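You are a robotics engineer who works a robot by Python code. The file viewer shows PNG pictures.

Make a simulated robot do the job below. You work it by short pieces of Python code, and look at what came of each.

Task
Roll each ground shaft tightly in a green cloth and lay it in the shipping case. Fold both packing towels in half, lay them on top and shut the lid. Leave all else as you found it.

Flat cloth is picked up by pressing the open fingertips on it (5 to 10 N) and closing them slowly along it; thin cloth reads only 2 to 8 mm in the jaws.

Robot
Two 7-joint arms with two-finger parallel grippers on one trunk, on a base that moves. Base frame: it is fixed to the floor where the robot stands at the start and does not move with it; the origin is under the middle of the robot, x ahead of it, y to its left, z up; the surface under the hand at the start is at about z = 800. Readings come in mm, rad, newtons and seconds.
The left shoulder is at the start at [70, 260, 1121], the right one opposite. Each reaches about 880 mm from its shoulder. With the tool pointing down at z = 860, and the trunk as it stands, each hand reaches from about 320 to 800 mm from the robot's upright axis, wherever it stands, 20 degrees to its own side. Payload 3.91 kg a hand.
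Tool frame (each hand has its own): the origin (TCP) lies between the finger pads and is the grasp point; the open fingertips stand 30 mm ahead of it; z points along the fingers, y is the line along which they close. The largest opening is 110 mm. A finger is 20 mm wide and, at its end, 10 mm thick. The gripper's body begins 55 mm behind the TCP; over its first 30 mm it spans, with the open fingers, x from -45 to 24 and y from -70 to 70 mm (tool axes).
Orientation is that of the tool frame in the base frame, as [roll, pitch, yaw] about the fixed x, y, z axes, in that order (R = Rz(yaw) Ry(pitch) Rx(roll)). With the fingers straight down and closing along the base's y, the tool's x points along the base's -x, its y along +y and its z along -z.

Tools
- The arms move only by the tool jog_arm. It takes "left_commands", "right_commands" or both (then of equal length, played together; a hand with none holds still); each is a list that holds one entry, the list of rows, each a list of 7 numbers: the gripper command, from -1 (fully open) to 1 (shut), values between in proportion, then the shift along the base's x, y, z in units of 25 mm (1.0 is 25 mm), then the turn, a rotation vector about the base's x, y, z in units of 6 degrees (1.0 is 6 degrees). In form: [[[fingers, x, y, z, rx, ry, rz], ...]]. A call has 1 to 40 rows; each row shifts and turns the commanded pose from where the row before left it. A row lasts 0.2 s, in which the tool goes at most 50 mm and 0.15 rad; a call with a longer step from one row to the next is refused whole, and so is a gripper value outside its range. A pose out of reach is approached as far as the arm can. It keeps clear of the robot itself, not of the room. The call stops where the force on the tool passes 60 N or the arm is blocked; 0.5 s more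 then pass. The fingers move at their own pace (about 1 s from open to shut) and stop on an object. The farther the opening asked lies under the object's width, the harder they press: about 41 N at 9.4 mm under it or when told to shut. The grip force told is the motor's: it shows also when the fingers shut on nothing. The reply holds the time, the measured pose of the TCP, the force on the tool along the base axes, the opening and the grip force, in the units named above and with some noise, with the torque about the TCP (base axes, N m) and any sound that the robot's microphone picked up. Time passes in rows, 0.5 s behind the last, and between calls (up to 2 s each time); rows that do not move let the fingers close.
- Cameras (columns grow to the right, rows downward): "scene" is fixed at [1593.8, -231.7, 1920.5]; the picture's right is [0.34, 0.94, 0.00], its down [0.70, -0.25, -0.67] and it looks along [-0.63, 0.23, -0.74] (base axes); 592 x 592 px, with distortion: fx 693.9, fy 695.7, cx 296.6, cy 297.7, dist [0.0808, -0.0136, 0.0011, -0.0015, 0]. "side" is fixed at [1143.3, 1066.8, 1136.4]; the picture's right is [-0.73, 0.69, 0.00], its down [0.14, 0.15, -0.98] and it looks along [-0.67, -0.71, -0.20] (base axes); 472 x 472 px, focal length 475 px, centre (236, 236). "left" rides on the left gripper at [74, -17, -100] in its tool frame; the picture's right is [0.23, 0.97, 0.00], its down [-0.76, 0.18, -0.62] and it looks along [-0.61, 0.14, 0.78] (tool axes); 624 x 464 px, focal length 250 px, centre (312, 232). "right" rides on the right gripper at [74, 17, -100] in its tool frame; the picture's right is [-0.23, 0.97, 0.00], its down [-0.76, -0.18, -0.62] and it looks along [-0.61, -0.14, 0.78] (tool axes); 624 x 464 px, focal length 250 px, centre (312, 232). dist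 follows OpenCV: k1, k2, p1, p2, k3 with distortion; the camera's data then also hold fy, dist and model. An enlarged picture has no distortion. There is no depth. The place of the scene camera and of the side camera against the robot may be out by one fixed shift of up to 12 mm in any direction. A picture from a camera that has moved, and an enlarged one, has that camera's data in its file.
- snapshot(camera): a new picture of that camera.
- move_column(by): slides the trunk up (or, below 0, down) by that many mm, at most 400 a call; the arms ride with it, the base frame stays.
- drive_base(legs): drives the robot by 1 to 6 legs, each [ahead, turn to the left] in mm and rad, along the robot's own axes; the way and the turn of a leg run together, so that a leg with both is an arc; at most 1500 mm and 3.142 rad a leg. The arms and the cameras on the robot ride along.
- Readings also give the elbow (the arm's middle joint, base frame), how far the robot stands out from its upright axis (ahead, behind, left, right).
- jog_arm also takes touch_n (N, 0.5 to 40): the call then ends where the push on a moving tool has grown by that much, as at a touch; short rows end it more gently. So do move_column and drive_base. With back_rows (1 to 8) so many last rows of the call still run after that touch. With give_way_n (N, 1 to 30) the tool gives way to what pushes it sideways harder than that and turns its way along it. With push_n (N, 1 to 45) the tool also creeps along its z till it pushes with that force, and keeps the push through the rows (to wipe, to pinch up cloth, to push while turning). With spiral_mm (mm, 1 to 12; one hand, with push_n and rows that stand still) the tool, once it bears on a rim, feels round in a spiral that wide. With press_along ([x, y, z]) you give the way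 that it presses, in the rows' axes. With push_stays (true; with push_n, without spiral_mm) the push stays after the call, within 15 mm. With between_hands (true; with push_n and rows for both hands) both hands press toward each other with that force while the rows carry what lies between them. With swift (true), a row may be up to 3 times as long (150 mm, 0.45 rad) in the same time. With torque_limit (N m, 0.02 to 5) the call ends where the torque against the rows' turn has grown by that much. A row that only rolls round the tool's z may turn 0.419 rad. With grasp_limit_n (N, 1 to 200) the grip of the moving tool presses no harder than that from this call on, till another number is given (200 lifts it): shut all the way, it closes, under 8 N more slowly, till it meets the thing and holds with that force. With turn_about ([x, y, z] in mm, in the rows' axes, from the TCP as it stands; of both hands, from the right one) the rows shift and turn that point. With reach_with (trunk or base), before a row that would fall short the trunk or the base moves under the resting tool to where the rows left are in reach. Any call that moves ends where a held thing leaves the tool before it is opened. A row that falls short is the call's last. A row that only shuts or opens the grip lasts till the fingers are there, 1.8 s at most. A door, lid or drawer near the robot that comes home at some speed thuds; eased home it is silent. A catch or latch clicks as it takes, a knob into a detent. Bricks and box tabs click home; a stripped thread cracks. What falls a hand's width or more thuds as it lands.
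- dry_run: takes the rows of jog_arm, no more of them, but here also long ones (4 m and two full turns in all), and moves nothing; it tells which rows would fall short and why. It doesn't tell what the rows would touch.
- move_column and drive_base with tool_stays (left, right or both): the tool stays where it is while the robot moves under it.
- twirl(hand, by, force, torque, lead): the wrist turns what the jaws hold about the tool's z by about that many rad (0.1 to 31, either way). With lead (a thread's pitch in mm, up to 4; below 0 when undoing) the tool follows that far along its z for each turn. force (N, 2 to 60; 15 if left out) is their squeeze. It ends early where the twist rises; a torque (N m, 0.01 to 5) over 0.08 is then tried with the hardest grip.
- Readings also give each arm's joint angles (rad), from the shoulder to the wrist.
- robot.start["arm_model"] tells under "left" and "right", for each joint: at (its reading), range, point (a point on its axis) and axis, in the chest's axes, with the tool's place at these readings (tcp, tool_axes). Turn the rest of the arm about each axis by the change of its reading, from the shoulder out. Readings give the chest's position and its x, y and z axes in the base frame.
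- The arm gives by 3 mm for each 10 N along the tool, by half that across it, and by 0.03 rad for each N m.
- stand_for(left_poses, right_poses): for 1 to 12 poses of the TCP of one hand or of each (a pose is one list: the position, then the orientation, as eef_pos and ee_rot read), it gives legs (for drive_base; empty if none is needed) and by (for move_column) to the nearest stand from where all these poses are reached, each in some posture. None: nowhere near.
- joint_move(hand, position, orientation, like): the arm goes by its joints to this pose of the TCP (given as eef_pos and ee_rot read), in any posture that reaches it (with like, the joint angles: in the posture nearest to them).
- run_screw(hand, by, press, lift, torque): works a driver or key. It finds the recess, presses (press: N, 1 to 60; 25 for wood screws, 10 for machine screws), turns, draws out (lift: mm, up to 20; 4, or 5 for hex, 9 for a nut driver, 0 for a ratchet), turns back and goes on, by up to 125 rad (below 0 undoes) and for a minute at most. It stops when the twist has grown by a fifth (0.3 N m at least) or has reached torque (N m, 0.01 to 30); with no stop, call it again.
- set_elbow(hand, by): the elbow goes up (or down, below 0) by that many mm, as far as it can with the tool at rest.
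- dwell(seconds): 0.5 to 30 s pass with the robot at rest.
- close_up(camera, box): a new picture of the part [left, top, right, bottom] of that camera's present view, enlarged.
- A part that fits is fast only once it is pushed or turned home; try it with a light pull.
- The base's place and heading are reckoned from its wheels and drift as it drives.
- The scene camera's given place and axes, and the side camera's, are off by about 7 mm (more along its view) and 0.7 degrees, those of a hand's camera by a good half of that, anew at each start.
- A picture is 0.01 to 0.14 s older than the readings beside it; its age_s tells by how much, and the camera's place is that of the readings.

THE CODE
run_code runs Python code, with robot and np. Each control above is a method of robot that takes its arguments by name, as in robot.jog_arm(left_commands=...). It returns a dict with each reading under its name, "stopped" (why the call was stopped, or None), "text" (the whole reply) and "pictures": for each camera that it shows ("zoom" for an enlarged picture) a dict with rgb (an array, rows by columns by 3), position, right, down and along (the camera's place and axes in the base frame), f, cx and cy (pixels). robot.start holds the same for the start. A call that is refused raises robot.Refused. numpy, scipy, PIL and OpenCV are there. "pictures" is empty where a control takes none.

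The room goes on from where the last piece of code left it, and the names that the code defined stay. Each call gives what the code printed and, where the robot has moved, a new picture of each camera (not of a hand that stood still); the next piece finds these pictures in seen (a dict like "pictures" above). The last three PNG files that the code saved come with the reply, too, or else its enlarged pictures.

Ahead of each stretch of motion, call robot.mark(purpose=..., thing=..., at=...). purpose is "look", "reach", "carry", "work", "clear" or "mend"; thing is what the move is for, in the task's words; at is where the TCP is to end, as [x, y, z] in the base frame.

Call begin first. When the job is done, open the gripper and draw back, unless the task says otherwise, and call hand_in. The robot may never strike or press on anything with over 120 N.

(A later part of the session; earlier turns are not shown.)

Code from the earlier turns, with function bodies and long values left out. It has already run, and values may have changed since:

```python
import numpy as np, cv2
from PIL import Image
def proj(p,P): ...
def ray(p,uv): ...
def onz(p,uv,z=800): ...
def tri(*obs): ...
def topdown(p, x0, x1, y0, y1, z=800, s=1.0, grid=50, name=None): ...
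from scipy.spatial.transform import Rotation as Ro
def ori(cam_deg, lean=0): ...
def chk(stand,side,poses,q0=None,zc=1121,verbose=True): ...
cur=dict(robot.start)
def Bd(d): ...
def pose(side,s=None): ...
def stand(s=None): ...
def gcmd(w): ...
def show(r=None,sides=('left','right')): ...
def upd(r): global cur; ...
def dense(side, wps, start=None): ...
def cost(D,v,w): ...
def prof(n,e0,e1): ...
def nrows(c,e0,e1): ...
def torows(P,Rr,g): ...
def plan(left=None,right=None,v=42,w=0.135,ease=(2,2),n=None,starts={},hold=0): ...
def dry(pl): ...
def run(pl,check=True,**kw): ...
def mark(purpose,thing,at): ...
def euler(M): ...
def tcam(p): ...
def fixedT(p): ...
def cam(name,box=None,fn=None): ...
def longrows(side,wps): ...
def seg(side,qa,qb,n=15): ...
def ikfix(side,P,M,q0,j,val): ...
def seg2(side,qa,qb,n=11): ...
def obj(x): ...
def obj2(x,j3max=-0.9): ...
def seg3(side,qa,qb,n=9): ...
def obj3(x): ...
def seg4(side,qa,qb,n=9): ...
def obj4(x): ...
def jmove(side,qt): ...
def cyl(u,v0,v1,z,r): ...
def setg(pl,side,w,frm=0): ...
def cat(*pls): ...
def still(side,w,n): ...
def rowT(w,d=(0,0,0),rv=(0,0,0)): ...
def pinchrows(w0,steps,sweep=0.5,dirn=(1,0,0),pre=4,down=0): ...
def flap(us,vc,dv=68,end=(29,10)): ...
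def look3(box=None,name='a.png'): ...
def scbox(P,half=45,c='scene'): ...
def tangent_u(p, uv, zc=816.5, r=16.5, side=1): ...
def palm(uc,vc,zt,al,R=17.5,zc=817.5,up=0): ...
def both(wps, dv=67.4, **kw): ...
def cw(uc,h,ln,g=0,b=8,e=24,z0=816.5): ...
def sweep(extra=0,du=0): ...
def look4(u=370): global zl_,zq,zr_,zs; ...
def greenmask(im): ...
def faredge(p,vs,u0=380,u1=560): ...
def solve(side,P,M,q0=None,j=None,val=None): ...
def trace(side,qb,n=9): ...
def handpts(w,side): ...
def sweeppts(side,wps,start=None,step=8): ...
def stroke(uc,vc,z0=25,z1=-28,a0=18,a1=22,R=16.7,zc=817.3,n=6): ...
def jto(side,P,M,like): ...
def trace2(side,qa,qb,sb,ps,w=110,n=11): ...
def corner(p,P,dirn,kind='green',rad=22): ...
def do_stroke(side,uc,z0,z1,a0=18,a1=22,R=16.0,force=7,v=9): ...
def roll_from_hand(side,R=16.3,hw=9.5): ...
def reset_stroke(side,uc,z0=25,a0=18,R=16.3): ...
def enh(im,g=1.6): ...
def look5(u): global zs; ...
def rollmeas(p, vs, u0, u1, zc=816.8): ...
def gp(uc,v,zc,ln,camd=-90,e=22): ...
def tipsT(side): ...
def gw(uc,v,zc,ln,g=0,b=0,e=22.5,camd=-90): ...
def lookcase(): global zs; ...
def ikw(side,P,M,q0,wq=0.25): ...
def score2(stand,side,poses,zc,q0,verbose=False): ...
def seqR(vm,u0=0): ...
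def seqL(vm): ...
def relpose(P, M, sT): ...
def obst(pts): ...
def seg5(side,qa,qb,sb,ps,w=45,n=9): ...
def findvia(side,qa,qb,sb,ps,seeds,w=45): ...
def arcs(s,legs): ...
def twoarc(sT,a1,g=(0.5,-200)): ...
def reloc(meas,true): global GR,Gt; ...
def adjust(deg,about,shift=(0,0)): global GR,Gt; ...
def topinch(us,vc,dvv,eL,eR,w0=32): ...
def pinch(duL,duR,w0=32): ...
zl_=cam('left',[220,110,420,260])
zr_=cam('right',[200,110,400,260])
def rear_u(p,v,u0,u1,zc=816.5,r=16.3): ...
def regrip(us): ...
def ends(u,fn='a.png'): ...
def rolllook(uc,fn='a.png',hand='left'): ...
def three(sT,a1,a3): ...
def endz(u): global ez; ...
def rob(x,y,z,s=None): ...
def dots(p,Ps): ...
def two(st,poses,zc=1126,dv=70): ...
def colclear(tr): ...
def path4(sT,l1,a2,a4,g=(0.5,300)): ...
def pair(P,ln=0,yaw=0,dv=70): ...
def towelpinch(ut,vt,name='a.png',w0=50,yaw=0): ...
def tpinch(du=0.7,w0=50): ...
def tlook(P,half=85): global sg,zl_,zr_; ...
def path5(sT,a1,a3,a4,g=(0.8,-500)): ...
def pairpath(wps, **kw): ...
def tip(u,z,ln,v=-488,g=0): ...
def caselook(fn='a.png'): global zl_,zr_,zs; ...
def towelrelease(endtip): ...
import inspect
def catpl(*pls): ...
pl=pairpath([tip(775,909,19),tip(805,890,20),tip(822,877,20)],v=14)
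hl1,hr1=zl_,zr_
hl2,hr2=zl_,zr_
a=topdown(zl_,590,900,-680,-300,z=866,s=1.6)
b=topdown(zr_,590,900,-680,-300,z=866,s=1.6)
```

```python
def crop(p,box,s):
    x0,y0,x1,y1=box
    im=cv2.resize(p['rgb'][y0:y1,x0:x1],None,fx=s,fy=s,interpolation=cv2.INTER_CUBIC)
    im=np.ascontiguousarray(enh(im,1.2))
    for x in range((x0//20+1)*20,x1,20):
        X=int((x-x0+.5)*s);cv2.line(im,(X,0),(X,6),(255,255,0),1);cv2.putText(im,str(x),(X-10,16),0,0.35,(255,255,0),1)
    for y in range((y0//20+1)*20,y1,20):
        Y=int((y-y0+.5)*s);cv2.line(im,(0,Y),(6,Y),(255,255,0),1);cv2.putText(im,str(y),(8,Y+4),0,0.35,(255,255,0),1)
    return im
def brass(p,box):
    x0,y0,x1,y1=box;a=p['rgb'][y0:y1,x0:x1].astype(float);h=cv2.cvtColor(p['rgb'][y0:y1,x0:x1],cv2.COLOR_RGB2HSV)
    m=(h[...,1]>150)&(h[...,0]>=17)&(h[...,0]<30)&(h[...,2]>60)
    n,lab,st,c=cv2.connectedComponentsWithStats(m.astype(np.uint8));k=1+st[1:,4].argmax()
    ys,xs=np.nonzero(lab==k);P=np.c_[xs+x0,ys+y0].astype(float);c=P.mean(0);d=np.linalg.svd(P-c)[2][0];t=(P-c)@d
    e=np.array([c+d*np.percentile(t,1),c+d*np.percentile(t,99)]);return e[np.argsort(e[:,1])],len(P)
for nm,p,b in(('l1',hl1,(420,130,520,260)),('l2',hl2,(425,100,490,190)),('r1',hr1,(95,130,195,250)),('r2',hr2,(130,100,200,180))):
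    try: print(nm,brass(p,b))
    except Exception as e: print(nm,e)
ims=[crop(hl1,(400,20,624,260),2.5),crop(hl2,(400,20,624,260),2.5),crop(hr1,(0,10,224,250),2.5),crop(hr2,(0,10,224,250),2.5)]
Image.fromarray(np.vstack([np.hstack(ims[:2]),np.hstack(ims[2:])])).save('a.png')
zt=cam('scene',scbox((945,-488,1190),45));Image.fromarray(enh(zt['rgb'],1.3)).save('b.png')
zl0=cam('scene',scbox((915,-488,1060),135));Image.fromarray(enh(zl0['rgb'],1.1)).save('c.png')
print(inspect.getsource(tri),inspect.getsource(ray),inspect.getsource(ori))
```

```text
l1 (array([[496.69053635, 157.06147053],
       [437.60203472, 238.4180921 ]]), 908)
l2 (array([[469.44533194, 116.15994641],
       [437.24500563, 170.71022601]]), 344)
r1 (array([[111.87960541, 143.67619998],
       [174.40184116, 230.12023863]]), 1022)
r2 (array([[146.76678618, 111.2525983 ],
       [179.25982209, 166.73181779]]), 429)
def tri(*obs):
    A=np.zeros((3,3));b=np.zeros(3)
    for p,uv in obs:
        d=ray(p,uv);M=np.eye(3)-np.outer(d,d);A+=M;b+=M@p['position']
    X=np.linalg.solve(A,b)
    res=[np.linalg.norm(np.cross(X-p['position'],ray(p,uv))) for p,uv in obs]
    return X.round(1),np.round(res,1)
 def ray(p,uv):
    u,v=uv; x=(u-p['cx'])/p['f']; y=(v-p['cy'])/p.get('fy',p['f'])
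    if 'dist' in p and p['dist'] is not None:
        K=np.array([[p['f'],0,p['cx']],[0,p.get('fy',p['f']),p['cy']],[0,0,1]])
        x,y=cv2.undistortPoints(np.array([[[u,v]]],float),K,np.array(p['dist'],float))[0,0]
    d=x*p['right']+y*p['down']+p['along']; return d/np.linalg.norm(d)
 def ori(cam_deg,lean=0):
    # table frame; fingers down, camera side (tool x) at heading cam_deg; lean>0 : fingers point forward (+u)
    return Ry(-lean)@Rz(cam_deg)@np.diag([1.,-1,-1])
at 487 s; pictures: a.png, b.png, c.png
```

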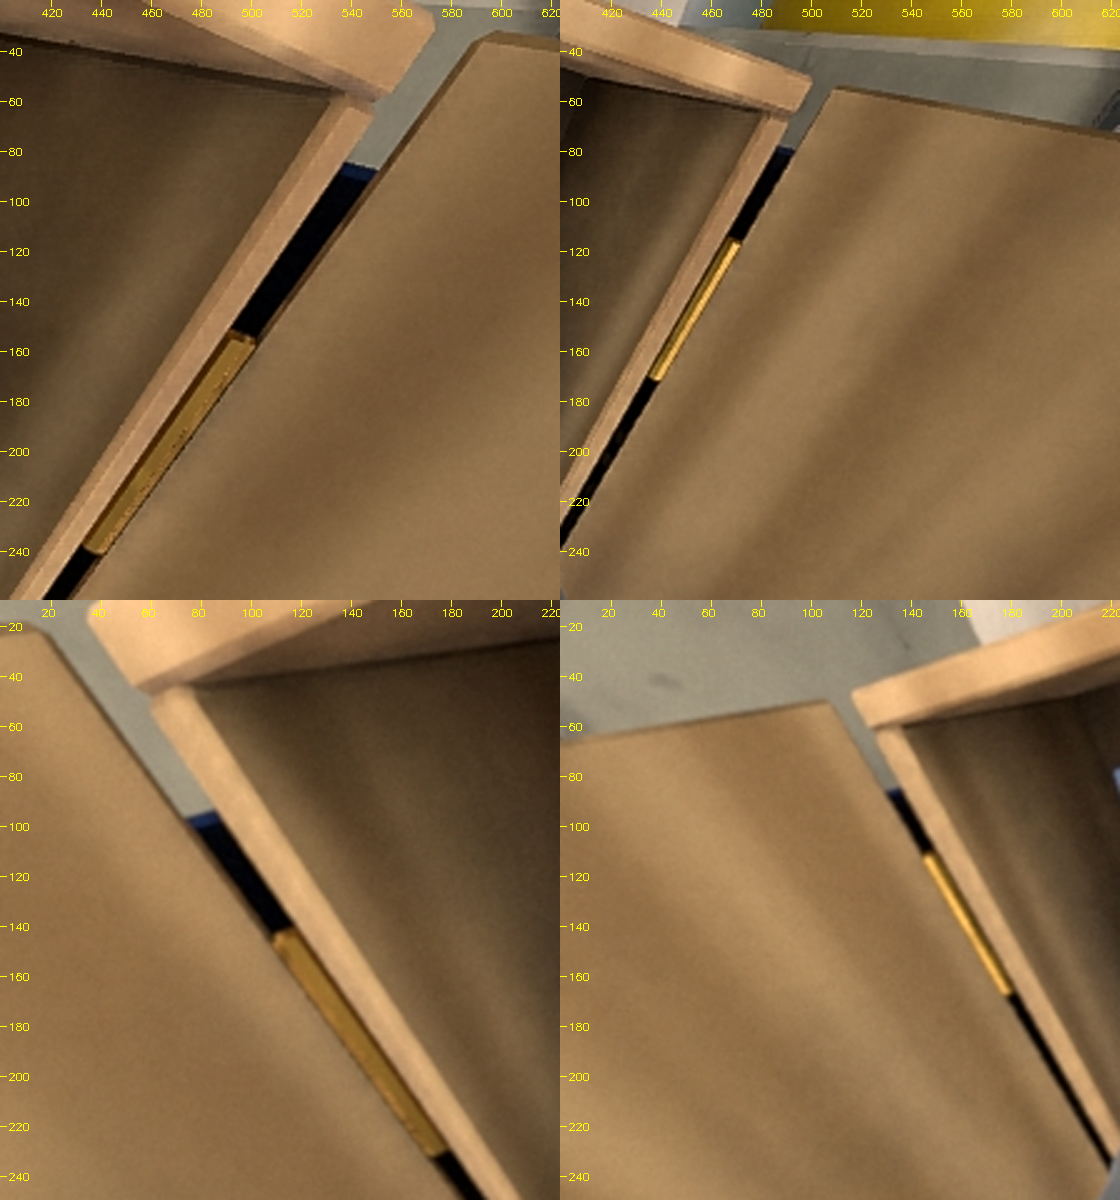

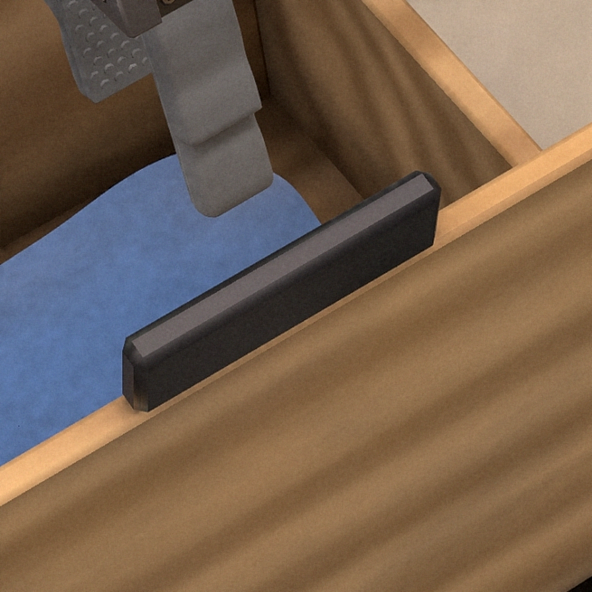

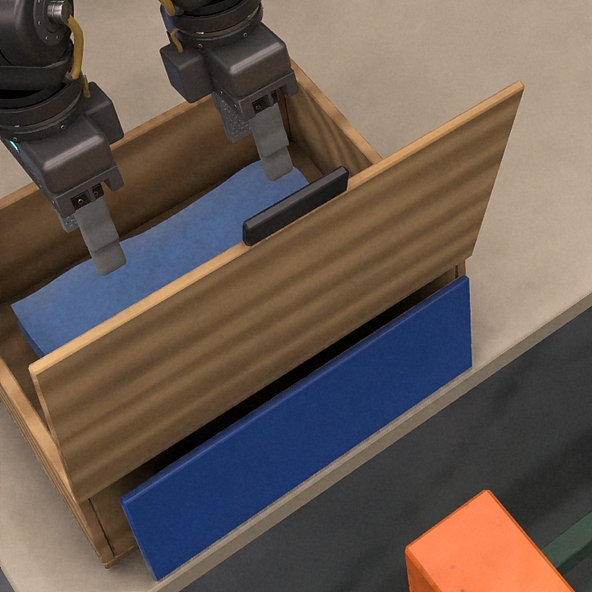

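```python
print('L barrel',tri((hl1,(497,154)),(hl2,(469.5,116.3))),tri((hl1,(437.5,239.5)),(hl2,(437.3,171))))
print('R barrel',tri((hr1,(112.5,142.5)),(hr2,(146.8,111))),tri((hr1,(174.5,230.5)),(hr2,(179.3,166.7))))
print('L side wall far outer top',tri((hl1,(572,31)),(hl2,(499,50))),'R',tri((hr1,(35,17)),(hr2,(117,47))))
print('lid inner low corner L',tri((hl1,(591,36)),(hl2,(509,55))),'R',tri((hr1,(14,22)),(hr2,(106,50))))
def onv(p,uv,v):
    d=ray(p,uv);return (p['position']+d*(v-p['position'][1])/d[1]).round(1)
def onu(p,uv,u):
    d=ray(p,uv);return (p['position']+d*(u-p['position'][0])/d[0]).round(1)
print('scene lid top L',onv(zl0,(523,86),-320.5),'R back',onv(zl0,(37,374),-656),'R inner',onv(zl0,(29,366),-656),'low L',onv(zl0,(473,254),-320.5),'low R',onv(zl0,(78,503),-656))
for z in (1175,1180,1185,1190,1195):
    print(z,'top L',onz(zl0,(523,86),z).round(1),'top R',onz(zl0,(37,374),z).round(1),'tab base R',onz(zt,(147,411),z).round(1),'L',onz(zt,(433,245),z).round(1))
print(zl0['position'])
```

```text
L barrel (array([ 878.9, -364.7,  924.9]), array([0.5, 0.5])) (array([ 877.8, -413.1,  925.9]), array([0.6, 0.6]))
R barrel (array([ 878.2, -614.7,  924.2]), array([0., 0.])) (array([ 877.6, -565.6,  925.1]), array([0., 0.]))
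L side wall far outer top (array([ 870.9, -322.9,  926.1]), array([0.7, 0.7])) R (array([ 872.6, -656.2,  923.7]), array([0.5, 0.5]))
lid inner low corner L (array([ 879.3, -323. ,  927.6]), array([0.1, 0.1])) R (array([ 880.4, -656.6,  926.2]), array([0.3, 0.3]))
scene lid top L [ 943.3 -320.5 1178.4] R back [ 932.6 -656.  1163.7] R inner [ 916.5 -656.  1151. ] low L [ 883.8 -320.5  924.9] low R [ 862.8 -656.   894.1]
1175 top L [ 941.  -318.6 1175. ] top R [ 940.3 -657.  1175. ] tab base R [ 939.8 -521.  1175. ] L [ 940.6 -454.3 1175. ]
1180 top L [ 944.4 -321.4 1180. ] top R [ 943.6 -657.5 1180. ] tab base R [ 943.2 -522.3 1180. ] L [ 944.  -456.1 1180. ]
1185 top L [ 947.7 -324.1 1185. ] top R [ 947. -658. 1185.] tab base R [ 946.6 -523.7 1185. ] L [ 947.4 -457.9 1185. ]
1190 top L [ 951.1 -326.8 1190. ] top R [ 950.4 -658.4 1190. ] tab base R [ 950.  -525.1 1190. ] L [ 950.8 -459.8 1190. ]
1195 top L [ 954.5 -329.6 1195. ] top R [ 953.8 -658.9 1195. ] tab base R [ 953.3 -526.5 1195. ] L [ 954.2 -461.6 1195. ]
[1443.31534999 -725.519665   1918.45583801]
at 487 s; pictures: none, as the robot has not moved
```

```python
print('tab R end: top back',onv(zt,(143,360),-522.5),'top front',onv(zt,(129,341),-522.5),'base back',onv(zt,(145,411),-522.5),'base front',onv(zt,(123,393),-524))
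print('tab L end: top back',onv(zt,(439,190),-456),'top front',onv(zt,(419,171),-456),'base back',onv(zt,(433,245),-456))
H=np.array([878,-489.3,923.5])
def lidpt(th,a,n):
    t=np.radians(th); return H+a*np.array([-np.cos(t),0,np.sin(t)])+n*np.array([np.sin(t),0,np.cos(t)])
def lidpose(th,L,a=279,n=3.5,d=20):
    M=ori(0,L);return lidpt(th,a,n)-d*M[:,2],M
st=stand();q0=np.array(cur['right_joint angles'])
for zc,L0,L1 in((1127,70,40),(1127,65,30),(1230,58,60),(1280,55,70),(1330,50,75)):
    print('zc',zc,L0,L1)
    ths=np.linspace(103,0,6);Ls=np.linspace(L0,L1,6)
    chk(st,'right',[lidpose(t,L) for t,L in zip(ths,Ls)],q0,zc)
```

```text
tab R end: top back [ 946.9 -522.5 1201.1] top front [ 942.1 -522.5 1202. ] base back [ 942.6 -522.5 1179.5] base front [ 937.3 -524.  1181. ]
tab L end: top back [ 949.1 -456.  1203. ] top front [ 942.  -456.  1201.9] base back [ 943.8 -456.  1179.7]
zc 1127 70 40
r [ 925. -489. 1201.] err 0 0.00 [ 1.89 -0.04 -1.59  0.69 -0.7  -0.35 -1.18] margin 0.36 elbow [ 472. -600. 1243.]
r [ 827. -489. 1209.] err 0 0.00 [ 2.01  0.16 -1.59  1.24 -1.02 -0.45 -0.79] margin 0.45 elbow [ 438. -670. 1289.]
r [ 732. -489. 1182.] err 0 0.00 [ 2.23  0.25 -1.82  1.68 -1.07 -0.33 -0.34] margin 0.39 elbow [ 391. -692. 1349.]
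r [ 655. -489. 1122.] err 0 0.00 [ 2.31  0.27 -1.92  2.01 -1.09 -0.33 -0.04] margin 0.37 elbow [ 372. -696. 1369.]
r [ 604. -489. 1039.] err 0 0.00 [ 2.25  0.22 -2.    2.21 -1.09 -0.41  0.17] margin 0.30 elbow [ 391. -685. 1353.]
r [ 586. -489.  942.] err 0 0.00 [ 2.06  0.17 -2.08  2.23 -1.09 -0.54  0.2 ] margin 0.29 elbow [ 435. -678. 1290.]
zc 1127 65 30
r [ 926. -489. 1203.] err 0 0.00 [ 1.93 -0.14 -1.65  0.47 -0.78 -0.17 -1.18] margin 0.26 elbow [ 470. -561. 1254.]
r [ 828. -489. 1211.] err 0 0.00 [ 2.08  0.11 -1.67  1.13 -1.05 -0.26 -0.77] margin 0.42 elbow [ 435. -648. 1309.]
r [ 734. -489. 1184.] err 0 0.00 [ 2.26  0.21 -1.85  1.58 -1.08 -0.15 -0.38] margin 0.38 elbow [ 389. -678. 1360.]
r [ 656. -489. 1124.] err 0 0.00 [ 2.32  0.26 -1.91  1.91 -1.09 -0.13 -0.12] margin 0.38 elbow [ 370. -692. 1373.]
r [ 606. -489. 1041.] err 0 0.00 [ 2.25  0.25 -1.96  2.11 -1.08 -0.19  0.04] margin 0.38 elbow [ 389. -694. 1352.]
r [ 589. -489.  944.] err 0 0.00 [ 2.06  0.22 -2.02  2.12 -1.07 -0.28  0.06] margin 0.39 elbow [ 430. -692. 1290.]
zc 1230 58 60
r [ 927. -489. 1205.] err 0 0.00 [ 1.79 -0.13 -1.61  0.5  -0.79 -0.23 -1.22] margin 0.27 elbow [ 483. -569. 1309.]
r [ 828. -489. 1211.] err 0 0.00 [ 1.86  0.17 -1.59  1.3  -1.   -0.52 -0.79] margin 0.46 elbow [ 457. -679. 1337.]
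r [ 732. -489. 1181.] err 0 0.00 [ 2.02  0.26 -1.82  1.79 -1.06 -0.6  -0.31] margin 0.41 elbow [ 427. -707. 1385.]
r [ 653. -489. 1120.] err 0 0.00 [ 2.09  0.19 -2.04  2.13 -1.11 -0.78  0.12] margin 0.35 elbow [ 427. -683. 1405.]
r [ 601. -489. 1035.] err 0 0.00 [ 2.04 -0.08 -2.34  2.28 -1.24 -1.02  0.67] margin 0.23 elbow [ 460. -589. 1380.]
r [ 582. -489.  937.] err 4 0.01 [ 1.77 -0.25 -2.55  2.17 -1.45 -1.2   1.02] margin 0.02 elbow [ 488. -536. 1277.]
zc 1280 55 70
r [ 928. -489. 1206.] err 0 0.00 [ 1.72 -0.14 -1.62  0.46 -0.78 -0.22 -1.25] margin 0.26 elbow [ 488. -563. 1335.]
r [ 828. -489. 1211.] err 0 0.00 [ 1.73  0.19 -1.53  1.33 -0.97 -0.63 -0.86] margin 0.49 elbow [ 465. -688. 1342.]
r [ 732. -489. 1181.] err 0 0.00 [ 1.86  0.28 -1.78  1.82 -1.05 -0.78 -0.36] margin 0.42 elbow [ 444. -718. 1381.]
r [ 652. -489. 1119.] err 0 0.00 [ 1.95  0.14 -2.11  2.13 -1.16 -1.03  0.21] margin 0.30 elbow [ 454. -670. 1406.]
r [ 600. -489. 1033.] err 10 0.04 [ 1.88 -0.26 -2.55  2.18 -1.45 -1.21  1.05] margin 0.02 elbow [ 481. -531. 1364.]
r [ 580. -489.  934.] err 0 0.00 [ 1.4   0.16 -2.24  2.04 -1.02 -1.67  0.02] margin 0.33 elbow [ 462. -683. 1195.]
zc 1330 50 75
r [ 929. -489. 1207.] err 0 0.00 [ 1.73 -0.26 -2.27  0.36 -0.63  0.23 -0.77] margin 0.14 elbow [ 488. -525. 1368.]
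r [ 828. -489. 1212.] err 0 0.00 [ 1.68  0.18 -1.59  1.31 -0.92 -0.61 -0.86] margin 0.54 elbow [ 469. -686. 1372.]
r [ 732. -489. 1181.] err 0 0.00 [ 1.7   0.3  -1.71  1.81 -1.02 -0.89 -0.48] margin 0.44 elbow [ 452. -727. 1374.]
r [ 652. -489. 1118.] err 0 0.00 [ 1.72  0.2  -2.01  2.08 -1.2  -1.19  0.07] margin 0.26 elbow [ 465. -696. 1374.]
r [ 599. -489. 1032.] err 0 0.00 [ 1.46  0.25 -2.1   2.1  -0.97 -1.59 -0.16] margin 0.41 elbow [ 457. -711. 1272.]
r [ 580. -489.  932.] err 0 0.00 [ 1.32  0.02 -2.44  1.84 -1.05 -1.77  0.26] margin 0.13 elbow [ 466. -632. 1212.]
at 487 s; pictures: none, as the robot has not moved
```

```python
Pg,Mg=lidpose(103.5,65,a=285,n=3.5,d=22);print(Pg)
Ppre=Pg-85*Mg[:,2];print(Ppre)
pl=plan(left=[((690,-300,1045),ori(90,8),50,60),((560,-130,1040),ori(90,0),50)],right=[((765,-540,1130),ori(-50,35),80,70),(Ppre,Mg,100)],v=36,w=0.125,ease=(3,4))
ok=dry(pl)
chk(stand(),'right',[((765,-540,1130),ori(-50,35)),((800,-520,1180),ori(-25,50)),(Ppre,Mg),(Pg,Mg)],q0,1127)
chk(stand(),'left',[((690,-300,1045),ori(90,8)),((560,-130,1040),ori(90,0))],np.array(cur['left_joint angles']),1127)
if ok:
    mark('reach','lid',Ppre)
    r=run(pl)
    hr3=cam('right');zt2=cam('scene',scbox((920,-488,1205),70))
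    Image.fromarray(enh(zt2['rgb'],1.2)).save('a.png')
```

```text
[ 927.99645211 -489.3        1209.1059703 ]
[ 850.96029021 -489.3        1245.02852255]
dry: 18 rows; every row is in reach
r [ 765 -540 1130] err 0 0.00 [ 2.18  0.17 -1.96  1.26 -1.08  0.18  0.25] margin 0.38 elbow [ 413. -668. 1333.]
r [ 800 -520 1180] err 0 0.00 [ 2.14  0.17 -1.82  1.24 -1.05 -0.09 -0.23] margin 0.42 elbow [ 418. -670. 1325.]
r [ 851. -489. 1245.] err 0 0.00 [ 2.04  0.09 -1.57  1.03 -0.98 -0.37 -0.91] margin 0.49 elbow [ 441. -643. 1299.]
r [ 928. -489. 1209.] err 0 0.00 [ 1.79 -0.13 -0.99  0.43 -0.74 -0.59 -1.76] margin 0.27 elbow [ 479. -570. 1225.]
l [ 690 -300 1045] err 0 0.00 [ 2.25  0.17 -2.14  1.58 -1.13  0.53  1.59] margin 0.33 elbow [ 534.  -88. 1352.]
l [ 560 -130 1040] err 0 0.00 [ 2.43  0.67 -2.09  2.26 -1.2   0.53  1.75] margin 0.25 elbow [ 491.  102. 1354.]
dry: 18 rows; every row is in reach
t 491.0 stopped: None stand [ 103.3 -293.1  -13.1] chest z 1127.2
  left [ 559.6 -130.2 1040. ] x [-0.  1.  0.] z [ 0.01  0.   -1.  ] w 49.2 gf 0.0 F [ 0.2 -0.2  0.6] Mo [ 0.03  0.01 -0.02] q [ 2.42  0.68 -2.07  2.27 -1.22  0.53  1.75]
  right [ 851.5 -489.1 1245.7] x [0.42 0.   0.91] z [ 0.91  0.   -0.42] w 98.9 gf 0.1 F [-0.4  1.2  0. ] Mo [-0.07 -0.04 -0.15] q [ 2.28  0.   -2.17  1.11 -0.68 -0.05 -0.5 ]
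  extra {"left joints allow a turn about the tool's z of": [4.712, -1.222], "right joints allow a turn about the tool's z of": [6.283, -2.793], 'stops so far': 1}
at 491 s; pictures: scene, right, left, side, a.png
```

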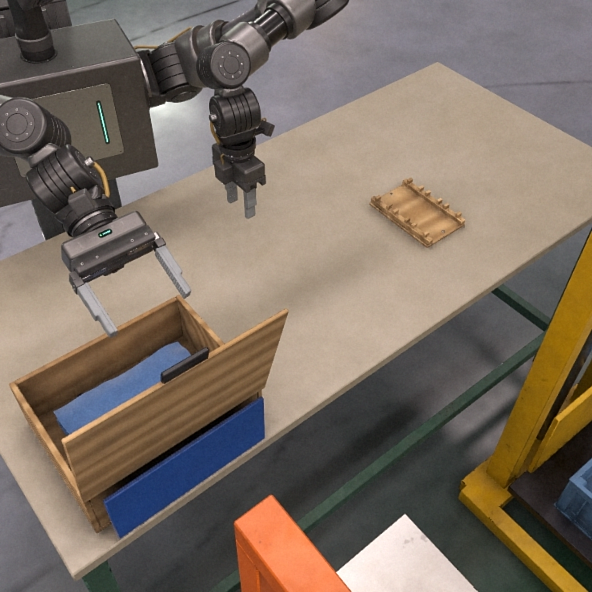

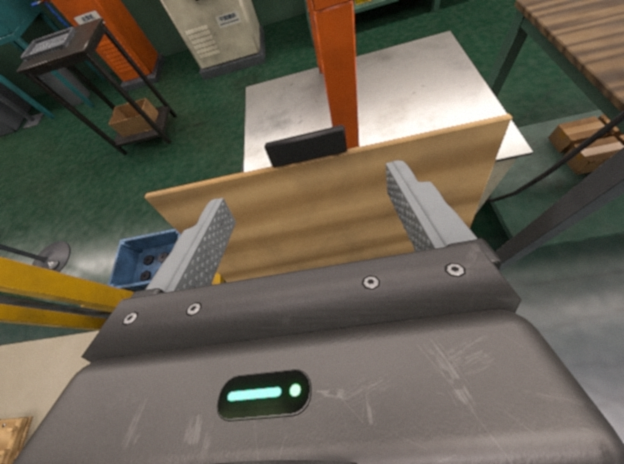

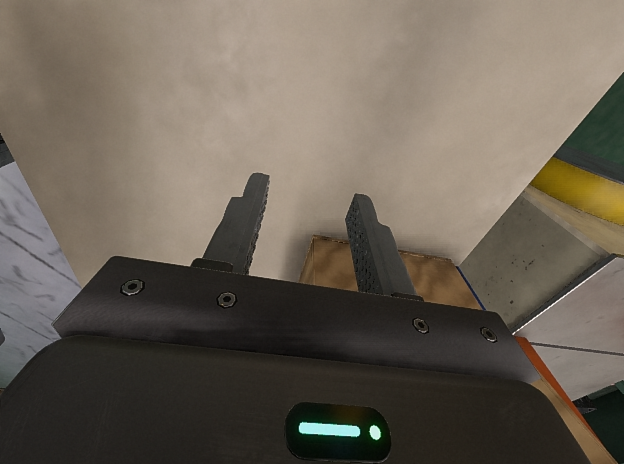

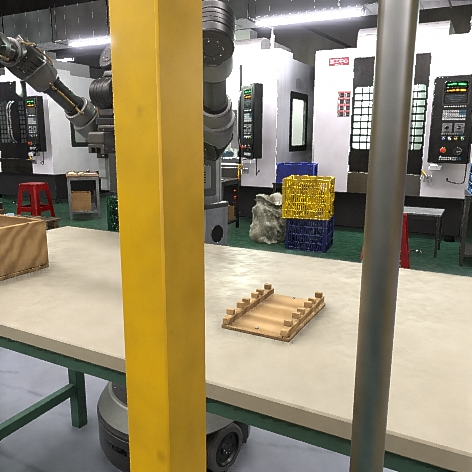

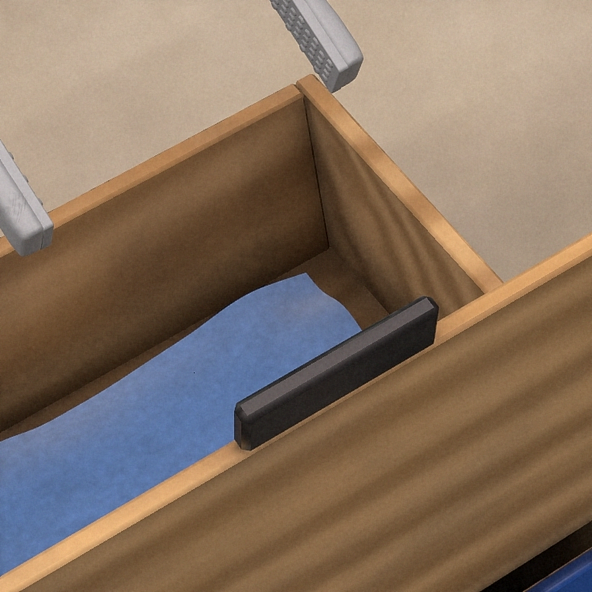

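```python
zr4=cam('right',[250,105,360,187]);Image.fromarray(enh(zr4['rgb'],1.4)).save('a.png');print(zr4['rgb'].shape)
Image.fromarray(np.hstack([crop(hr3,(130,170,190,230),8),crop(hr3,(470,100,530,160),8)])).save('b.png')
```

```text
(464, 624, 3)
at 491 s; pictures: a.png, b.png
```

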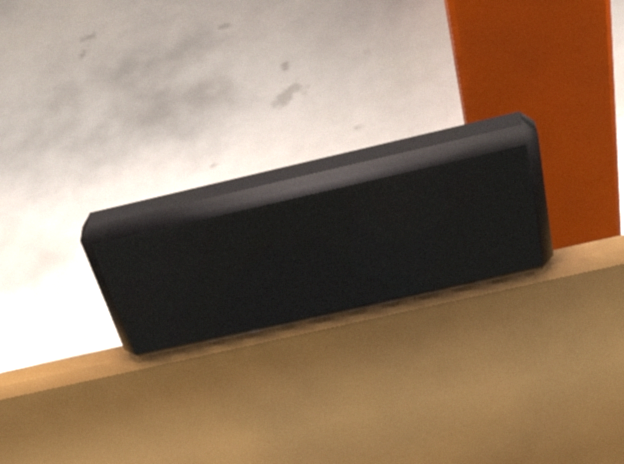

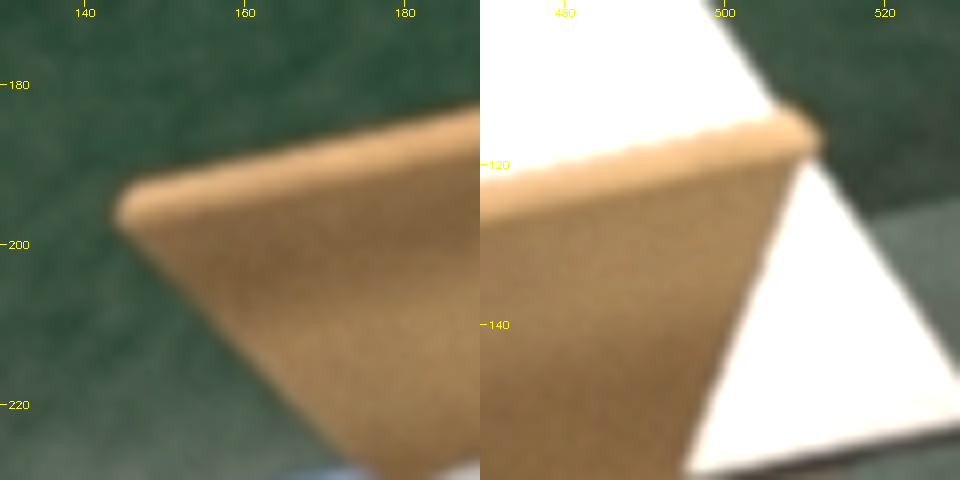

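```python
print(cur['time'],pose('right')[0].round(1),pose('left')[0].round(1))
print('tab top back L',tri((zr4,(93,213)),(zt,(434,189))),'R',tri((zr4,(519,113)),(zt,(143,357))))
print('tab top front L',tri((zr4,(92,228)),(zt,(422,175))),'R',tri((zr4,(522,124)),(zt,(133,344))))
print('lid corner L',tri((hr3,(145,194.5)),(zl0,(520,83))),'R',tri((hr3,(510,115.5)),(zl0,(33,369))))
# lid's top edge from the known width alone
a=ray(hr3,(144,195));b=ray(hr3,(512,117));c=hr3['position']
from scipy.optimize import least_squares
f=lambda t:[(c+a*t[0])[0]-(c+b*t[1])[0]-0.8,(c+a*t[0])[2]-(c+b*t[1])[2],(c+a*t[0])[1]-(c+b*t[1])[1]-334.5]
t=least_squares(f,[250,250]).x;print((c+a*t[0]).round(1),(c+b*t[1]).round(1))
print('fingertips seen by scene vs told',[ (proj(zt2,p[None])[0]).round().tolist() for p in tipsT('right')])
```

```text
491.0 [ 851.5 -489.1 1245.7] [ 559.6 -130.2 1040. ]
tab top back L (array([ 953.7, -459. , 1211. ]), array([0.6, 0.6])) R (array([ 953.2, -523.7, 1210.9]), array([1.2, 1.2]))
tab top front L (array([ 949.9, -459.1, 1211.7]), array([0.7, 0.7])) R (array([ 950. , -523.8, 1211.7]), array([1.2, 1.2]))
lid corner L (array([ 947.4, -325.9, 1189.9]), array([0.7, 0.7])) R (array([ 945.4, -657.6, 1187.7]), array([1.1, 1.1]))
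[ 947.8 -323.4 1189.4] [ 944.4 -657.8 1186.9]
fingertips seen by scene vs told [[343.0, 94.0], [352.0, 72.0], [63.0, 245.0], [67.0, 226.0]]
at 491 s; pictures: none, as the robot has not moved
```

```python
H=np.array([878,-491,923.5]);PIV=np.array([949.3,-491,1201.6])
Mg=ori(0,65);Pg=PIV-21*Mg[:,2];print(Pg)
pl=plan(right=[(Pg,Mg,84)],v=20,ease=(2,3))
mark('reach','lid',Pg)
r=run(pl)
hr5=cam('right');zt3=cam('scene',scbox((940,-490,1205),55))
Image.fromarray(np.hstack([enh(zt3['rgb'],1.2),np.pad(enh(hr5['rgb'],1.1),((0,128),(0,0),(0,0)))])).save('a.png')
```

```text
[ 930.26753647 -491.         1210.4749835 ]
dry: 7 rows; every row is in reach
t 492.9 stopped: None stand [ 103.3 -293.1  -13.1] chest z 1127.7
  right [ 929.2 -490.1 1210.3] x [ 0.43 -0.    0.9 ] z [ 0.9   0.01 -0.43] w 84.0 gf 0.0 F [ 0.1  1.  -0.3] Mo [-0.06 -0.04 -0.13] q [ 2.03 -0.2  -2.22  0.5  -0.61  0.16 -0.71]
  extra {"right joints allow a turn about the tool's z of": [6.283, -2.618], 'stops so far': 1}
at 493 s; pictures: scene, right, side, a.png
```

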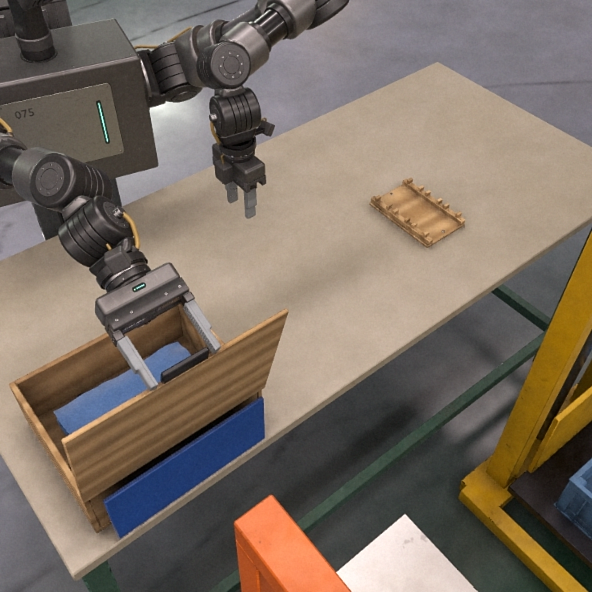

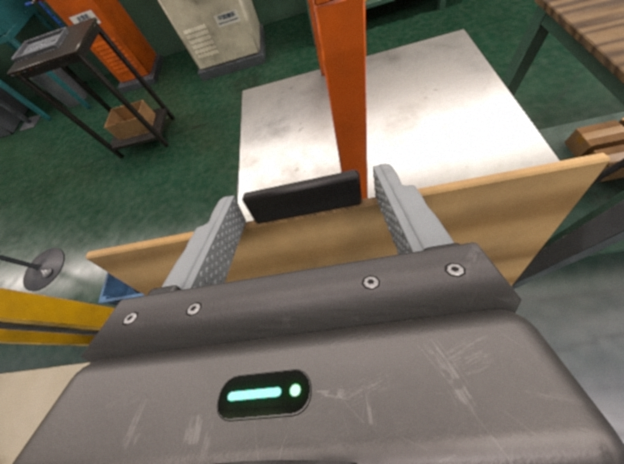

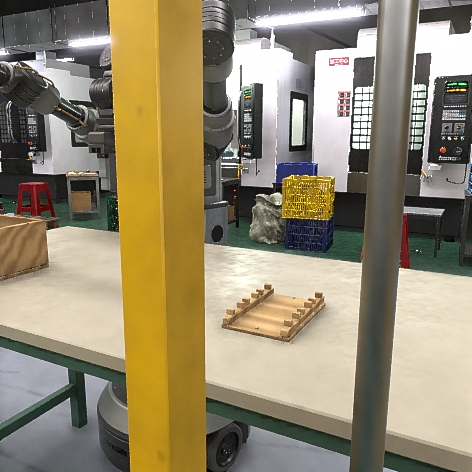

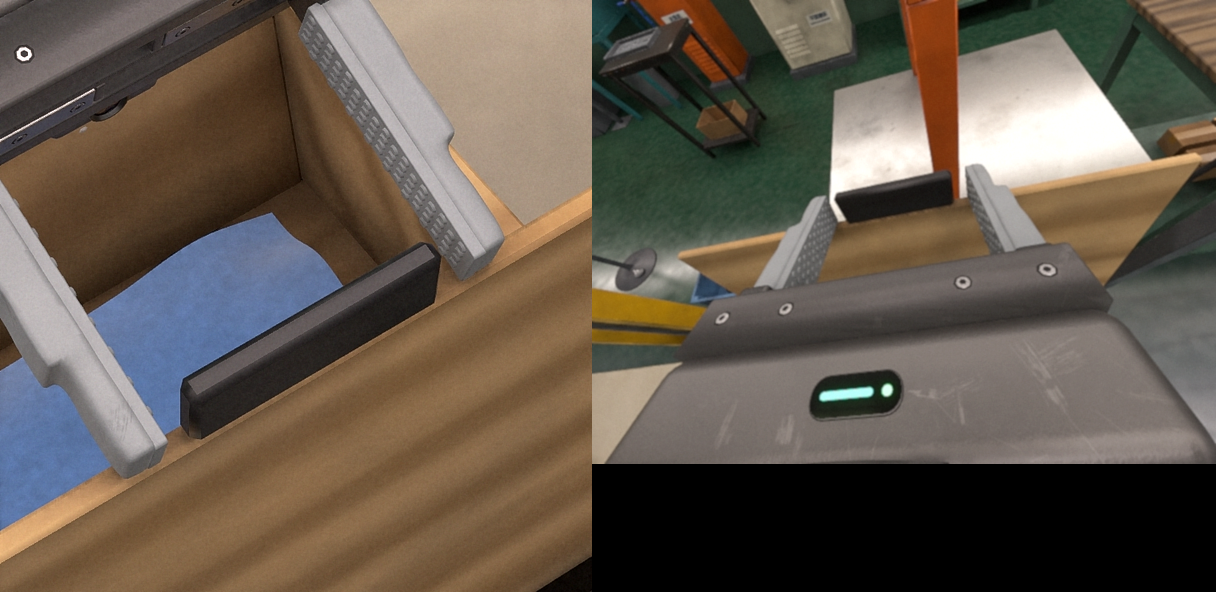

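```python
zr6=cam('right',[210,140,410,289])
P,M=pose('right')
pts=np.array([[953.5,-459,1211],[953.3,-523.7,1211],[950,-459,1211.7],[950,-523.7,1211.7],[943.4,-459,1189],[943.4,-523.7,1189]])
im=np.ascontiguousarray(enh(zr6['rgb'],1.3))
for q in proj(zr6,pts): cv2.circle(im,tuple(int(round(x)) for x in q),2,(255,0,0),-1)
for q in proj(zr6,tipsT('right')): cv2.circle(im,tuple(int(round(x)) for x in q),2,(0,255,0),-1)
im2=np.ascontiguousarray(enh(zt3['rgb'],1.2))
for q in proj(zt3,pts): cv2.circle(im2,tuple(int(round(x)) for x in q),2,(255,0,0),-1)
for q in proj(zt3,tipsT('right')): cv2.circle(im2,tuple(int(round(x)) for x in q),2,(0,255,0),-1)
Image.fromarray(np.hstack([im2,np.pad(im,((0,128),(0,0),(0,0)))])).save('a.png')
print(((np.vstack([pts,PIV])-P)@M).round(1))
```

```text
[[ 10.9 -31.   21.8]
 [ 11.   33.6  21.3]
 [ 10.  -31.1  18.4]
 [ 10.2  33.6  18. ]
 [-13.3 -31.   22.1]
 [-13.1  33.7  21.7]
 [  0.7   1.   21.9]]
at 493 s; pictures: a.png
```

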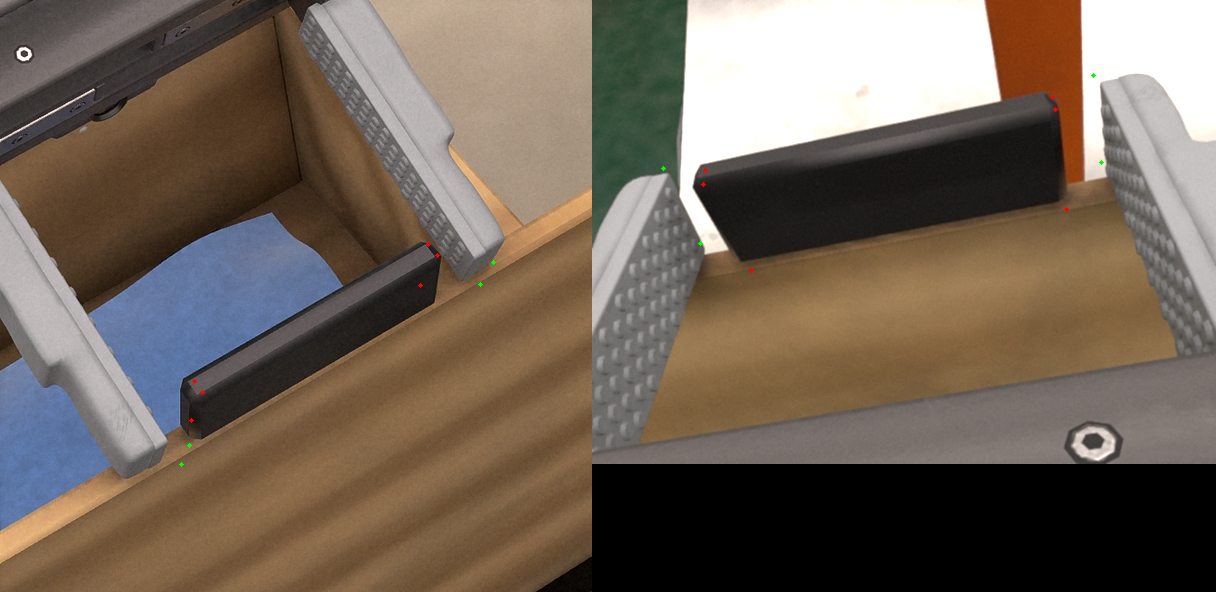

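```python
mark('reach','lid',pose('right')[0])
r=run({'right_commands':[[rowT(0,(0.8,-0.8,0)),rowT(0)]]},check=False,grasp_limit_n=25)
P,M=pose('right');pt=(PIV-P)@M;pt[1]=0;print('pivot in tool',pt.round(1))
H=np.array([878,P[1],923.5]);Rad=np.hypot(*(PIV-H)[[0,2]]);ph0=np.degrees(np.arctan2(PIV[2]-H[2],-(PIV[0]-H[0])));print(Rad,ph0)
def lean_at(ph): return np.interp(ph,[0,ph0],[50,64.7])
def arcpose(ph,R=None):
    t=np.radians(ph);M=ori(0,lean_at(ph));return H+(R or Rad)*np.array([-np.cos(t),0,np.sin(t)])-M@pt,M
def arcplan(a,b,v=20,ease=(3,3),R=None):
    N=nrows(abs(a-b)*np.pi/180*Rad/v,*ease);pr=prof(N,*ease);pr=pr/pr[-1]
    ps=[arcpose(a+(b-a)*s,R) for s in pr]
    return {'right_commands':[torows(np.array([p for p,m in ps]),Ro.from_matrix(np.array([m for p,m in ps])),np.zeros(len(ps)))]}
dry(arcplan(ph0,0.5,v=25))
if 62<cur['right_width']<74:
    mark('work','lid',arcpose(62)[0])
    r=run(arcplan(ph0,62))
    print(r['text'][:300])
    zr6=cam('right',[210,120,410,269]);zt3=cam('scene',scbox(pose('right')[0]+20*pose('right')[1][:,2],55))
    Image.fromarray(np.hstack([enh(zt3['rgb'],1.2),np.pad(enh(zr6['rgb'],1.2),((0,128),(0,0),(0,0)))])).save('a.png')
```

```text
t 494.1 stopped: None stand [ 103.3 -293.1  -13.1] chest z 1127.7
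  right [ 930.6 -489.3 1209.7] x [0.42 0.   0.91] z [ 0.91  0.01 -0.42] w 69.8 gf 25.4 F [-0.8  3.7 -0.2] Mo [-0.05 -0.11  0.24] q [ 2.02 -0.21 -2.22  0.49 -0.6   0.16 -0.72]
  extra {"right joints allow a turn about the tool's z of": [4.712, -2.618], 'stops so far': 1}
pivot in tool [ 0.6  0.  20.4]
287.09458371763117 104.37990753489579
dry: 24 rows; every row is in reach
dry: 14 rows; every row is in reach
t 497.2 stopped: None stand [ 103.3 -293.1  -13.1] chest z 1127.5
  right [ 725.7 -488.4 1188.3] x [0.51 0.   0.86] z [ 0.86 -0.   -0.51] w 69.8 gf 24.7 F [ 0.6  6.5 -1.4] Mo [-0.06 -0.16 -0.06] q [ 2.35  0.21 -2.    1.73 -0.92 -0.29 -0.24]
  extra {"right joints allow a turn about the tool's z of": [3.491, -2.967], 'stops so far': 1}
time: 497.2
left_eef_pos: [575.2, 63.6, 1039.8]
left_ee_rot: [3.136, -0.002, 1.911]
left_wrist_force: [-0.3, 0.0, 0.6]
left_moment: [0.0, -0.03, -0.03]
left_width: 49.2
left_finger_force: 0.0
left_joint angles: [2.417, 0.681, -2.07, 2.269, -1.218, 0.527, 1.749]
left_elbow: [434.0, 259.0, 1350.9]
rig
at 497 s; pictures: scene, right, side, a.png
```

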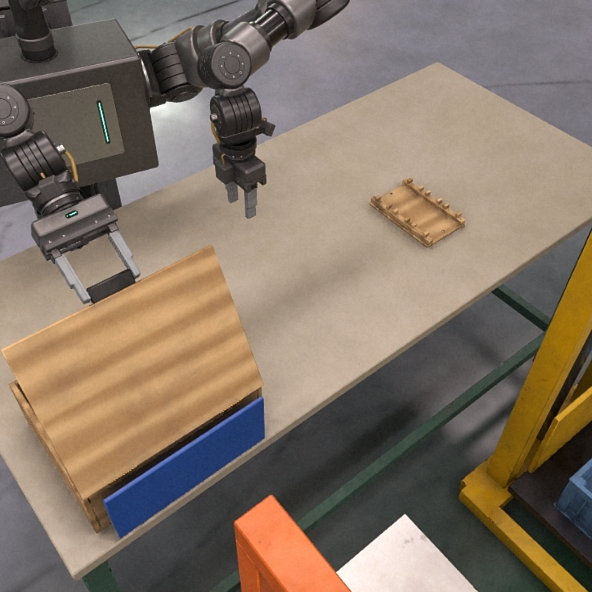

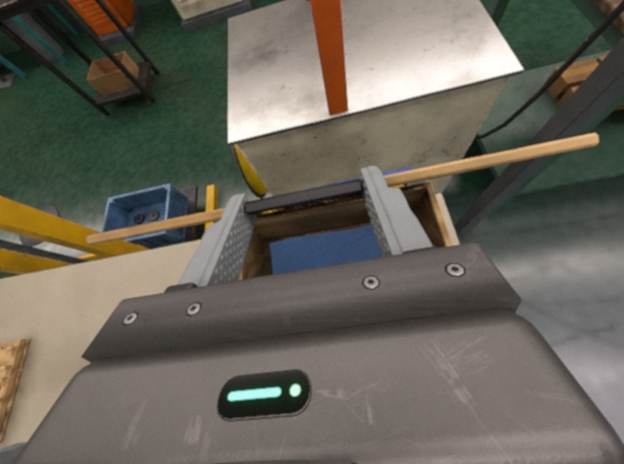

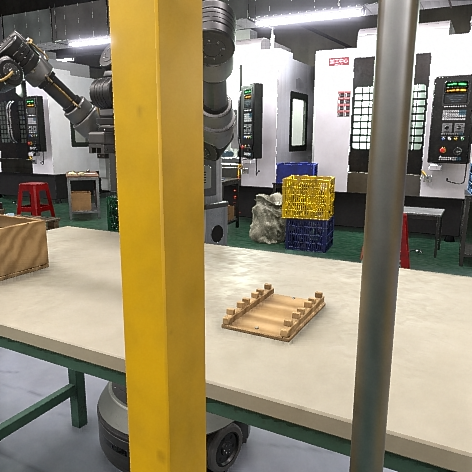

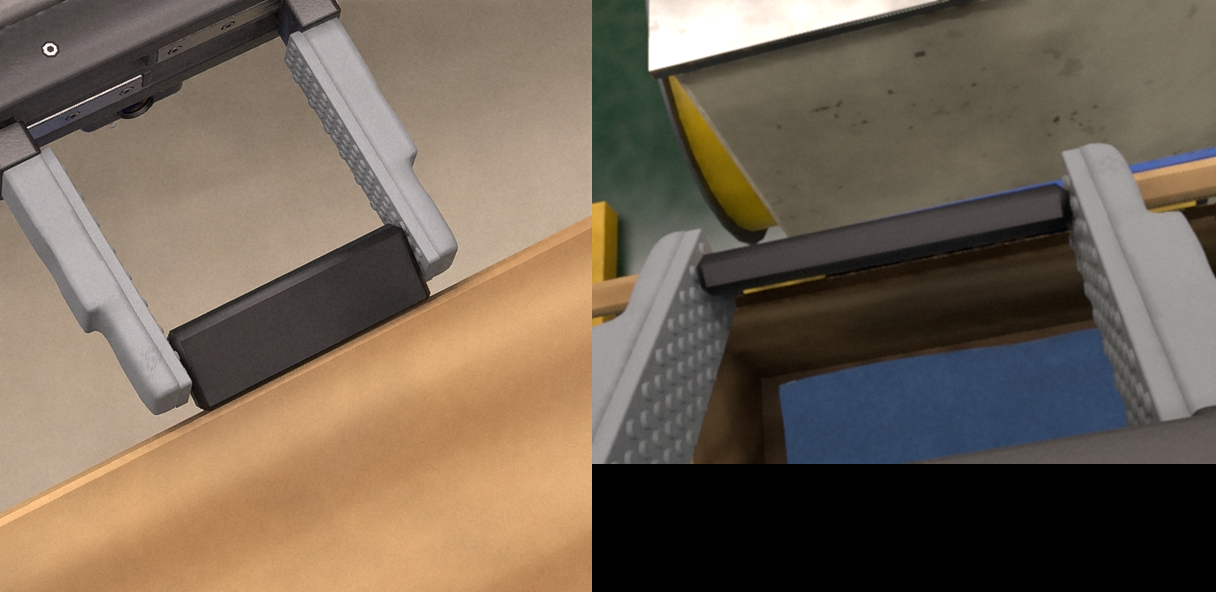

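```python
H[1]+=1.5
mark('work','lid',arcpose(3.2)[0])
r=run(arcplan(62,3.2,v=20,ease=(3,5)))
zr6=cam('right',[160,90,460,313]);zt3=cam('scene',scbox((640,-490,925),130));s2=cam('side',[0,190,90,280]);zl7=cam('left',[270,190,624,453])
im=np.zeros((464+592,1248,3),np.uint8);im[:464]=enh(np.hstack([zl7['rgb'],zr6['rgb']]),1.15);im[464:,:592]=zt3['rgb'];im[464:464+472,624:624+472]=s2['rgb']
Image.fromarray(im).save('a.png')
print([l for l in r['text'].split('\n') if 'sound' in l or 'heard' in l])
```

```text
dry: 19 rows; every row is in reach
t 501.3 stopped: None stand [ 103.3 -293.1  -13.1] chest z 1127.2
  right [ 574.6 -487.8  953.4] x [ 0.63 -0.    0.78] z [ 0.78 -0.   -0.63] w 69.8 gf 24.7 F [-0.4 11.5 -0.8] Mo [-0.27 -0.15 -0.45] q [ 2.14  0.01 -2.22  2.35 -1.14 -0.8   0.53]
  extra {"right joints allow a turn about the tool's z of": [2.443, -3.491], 'stops so far': 1}
[]
at 501 s; pictures: scene, right, side, a.png
```

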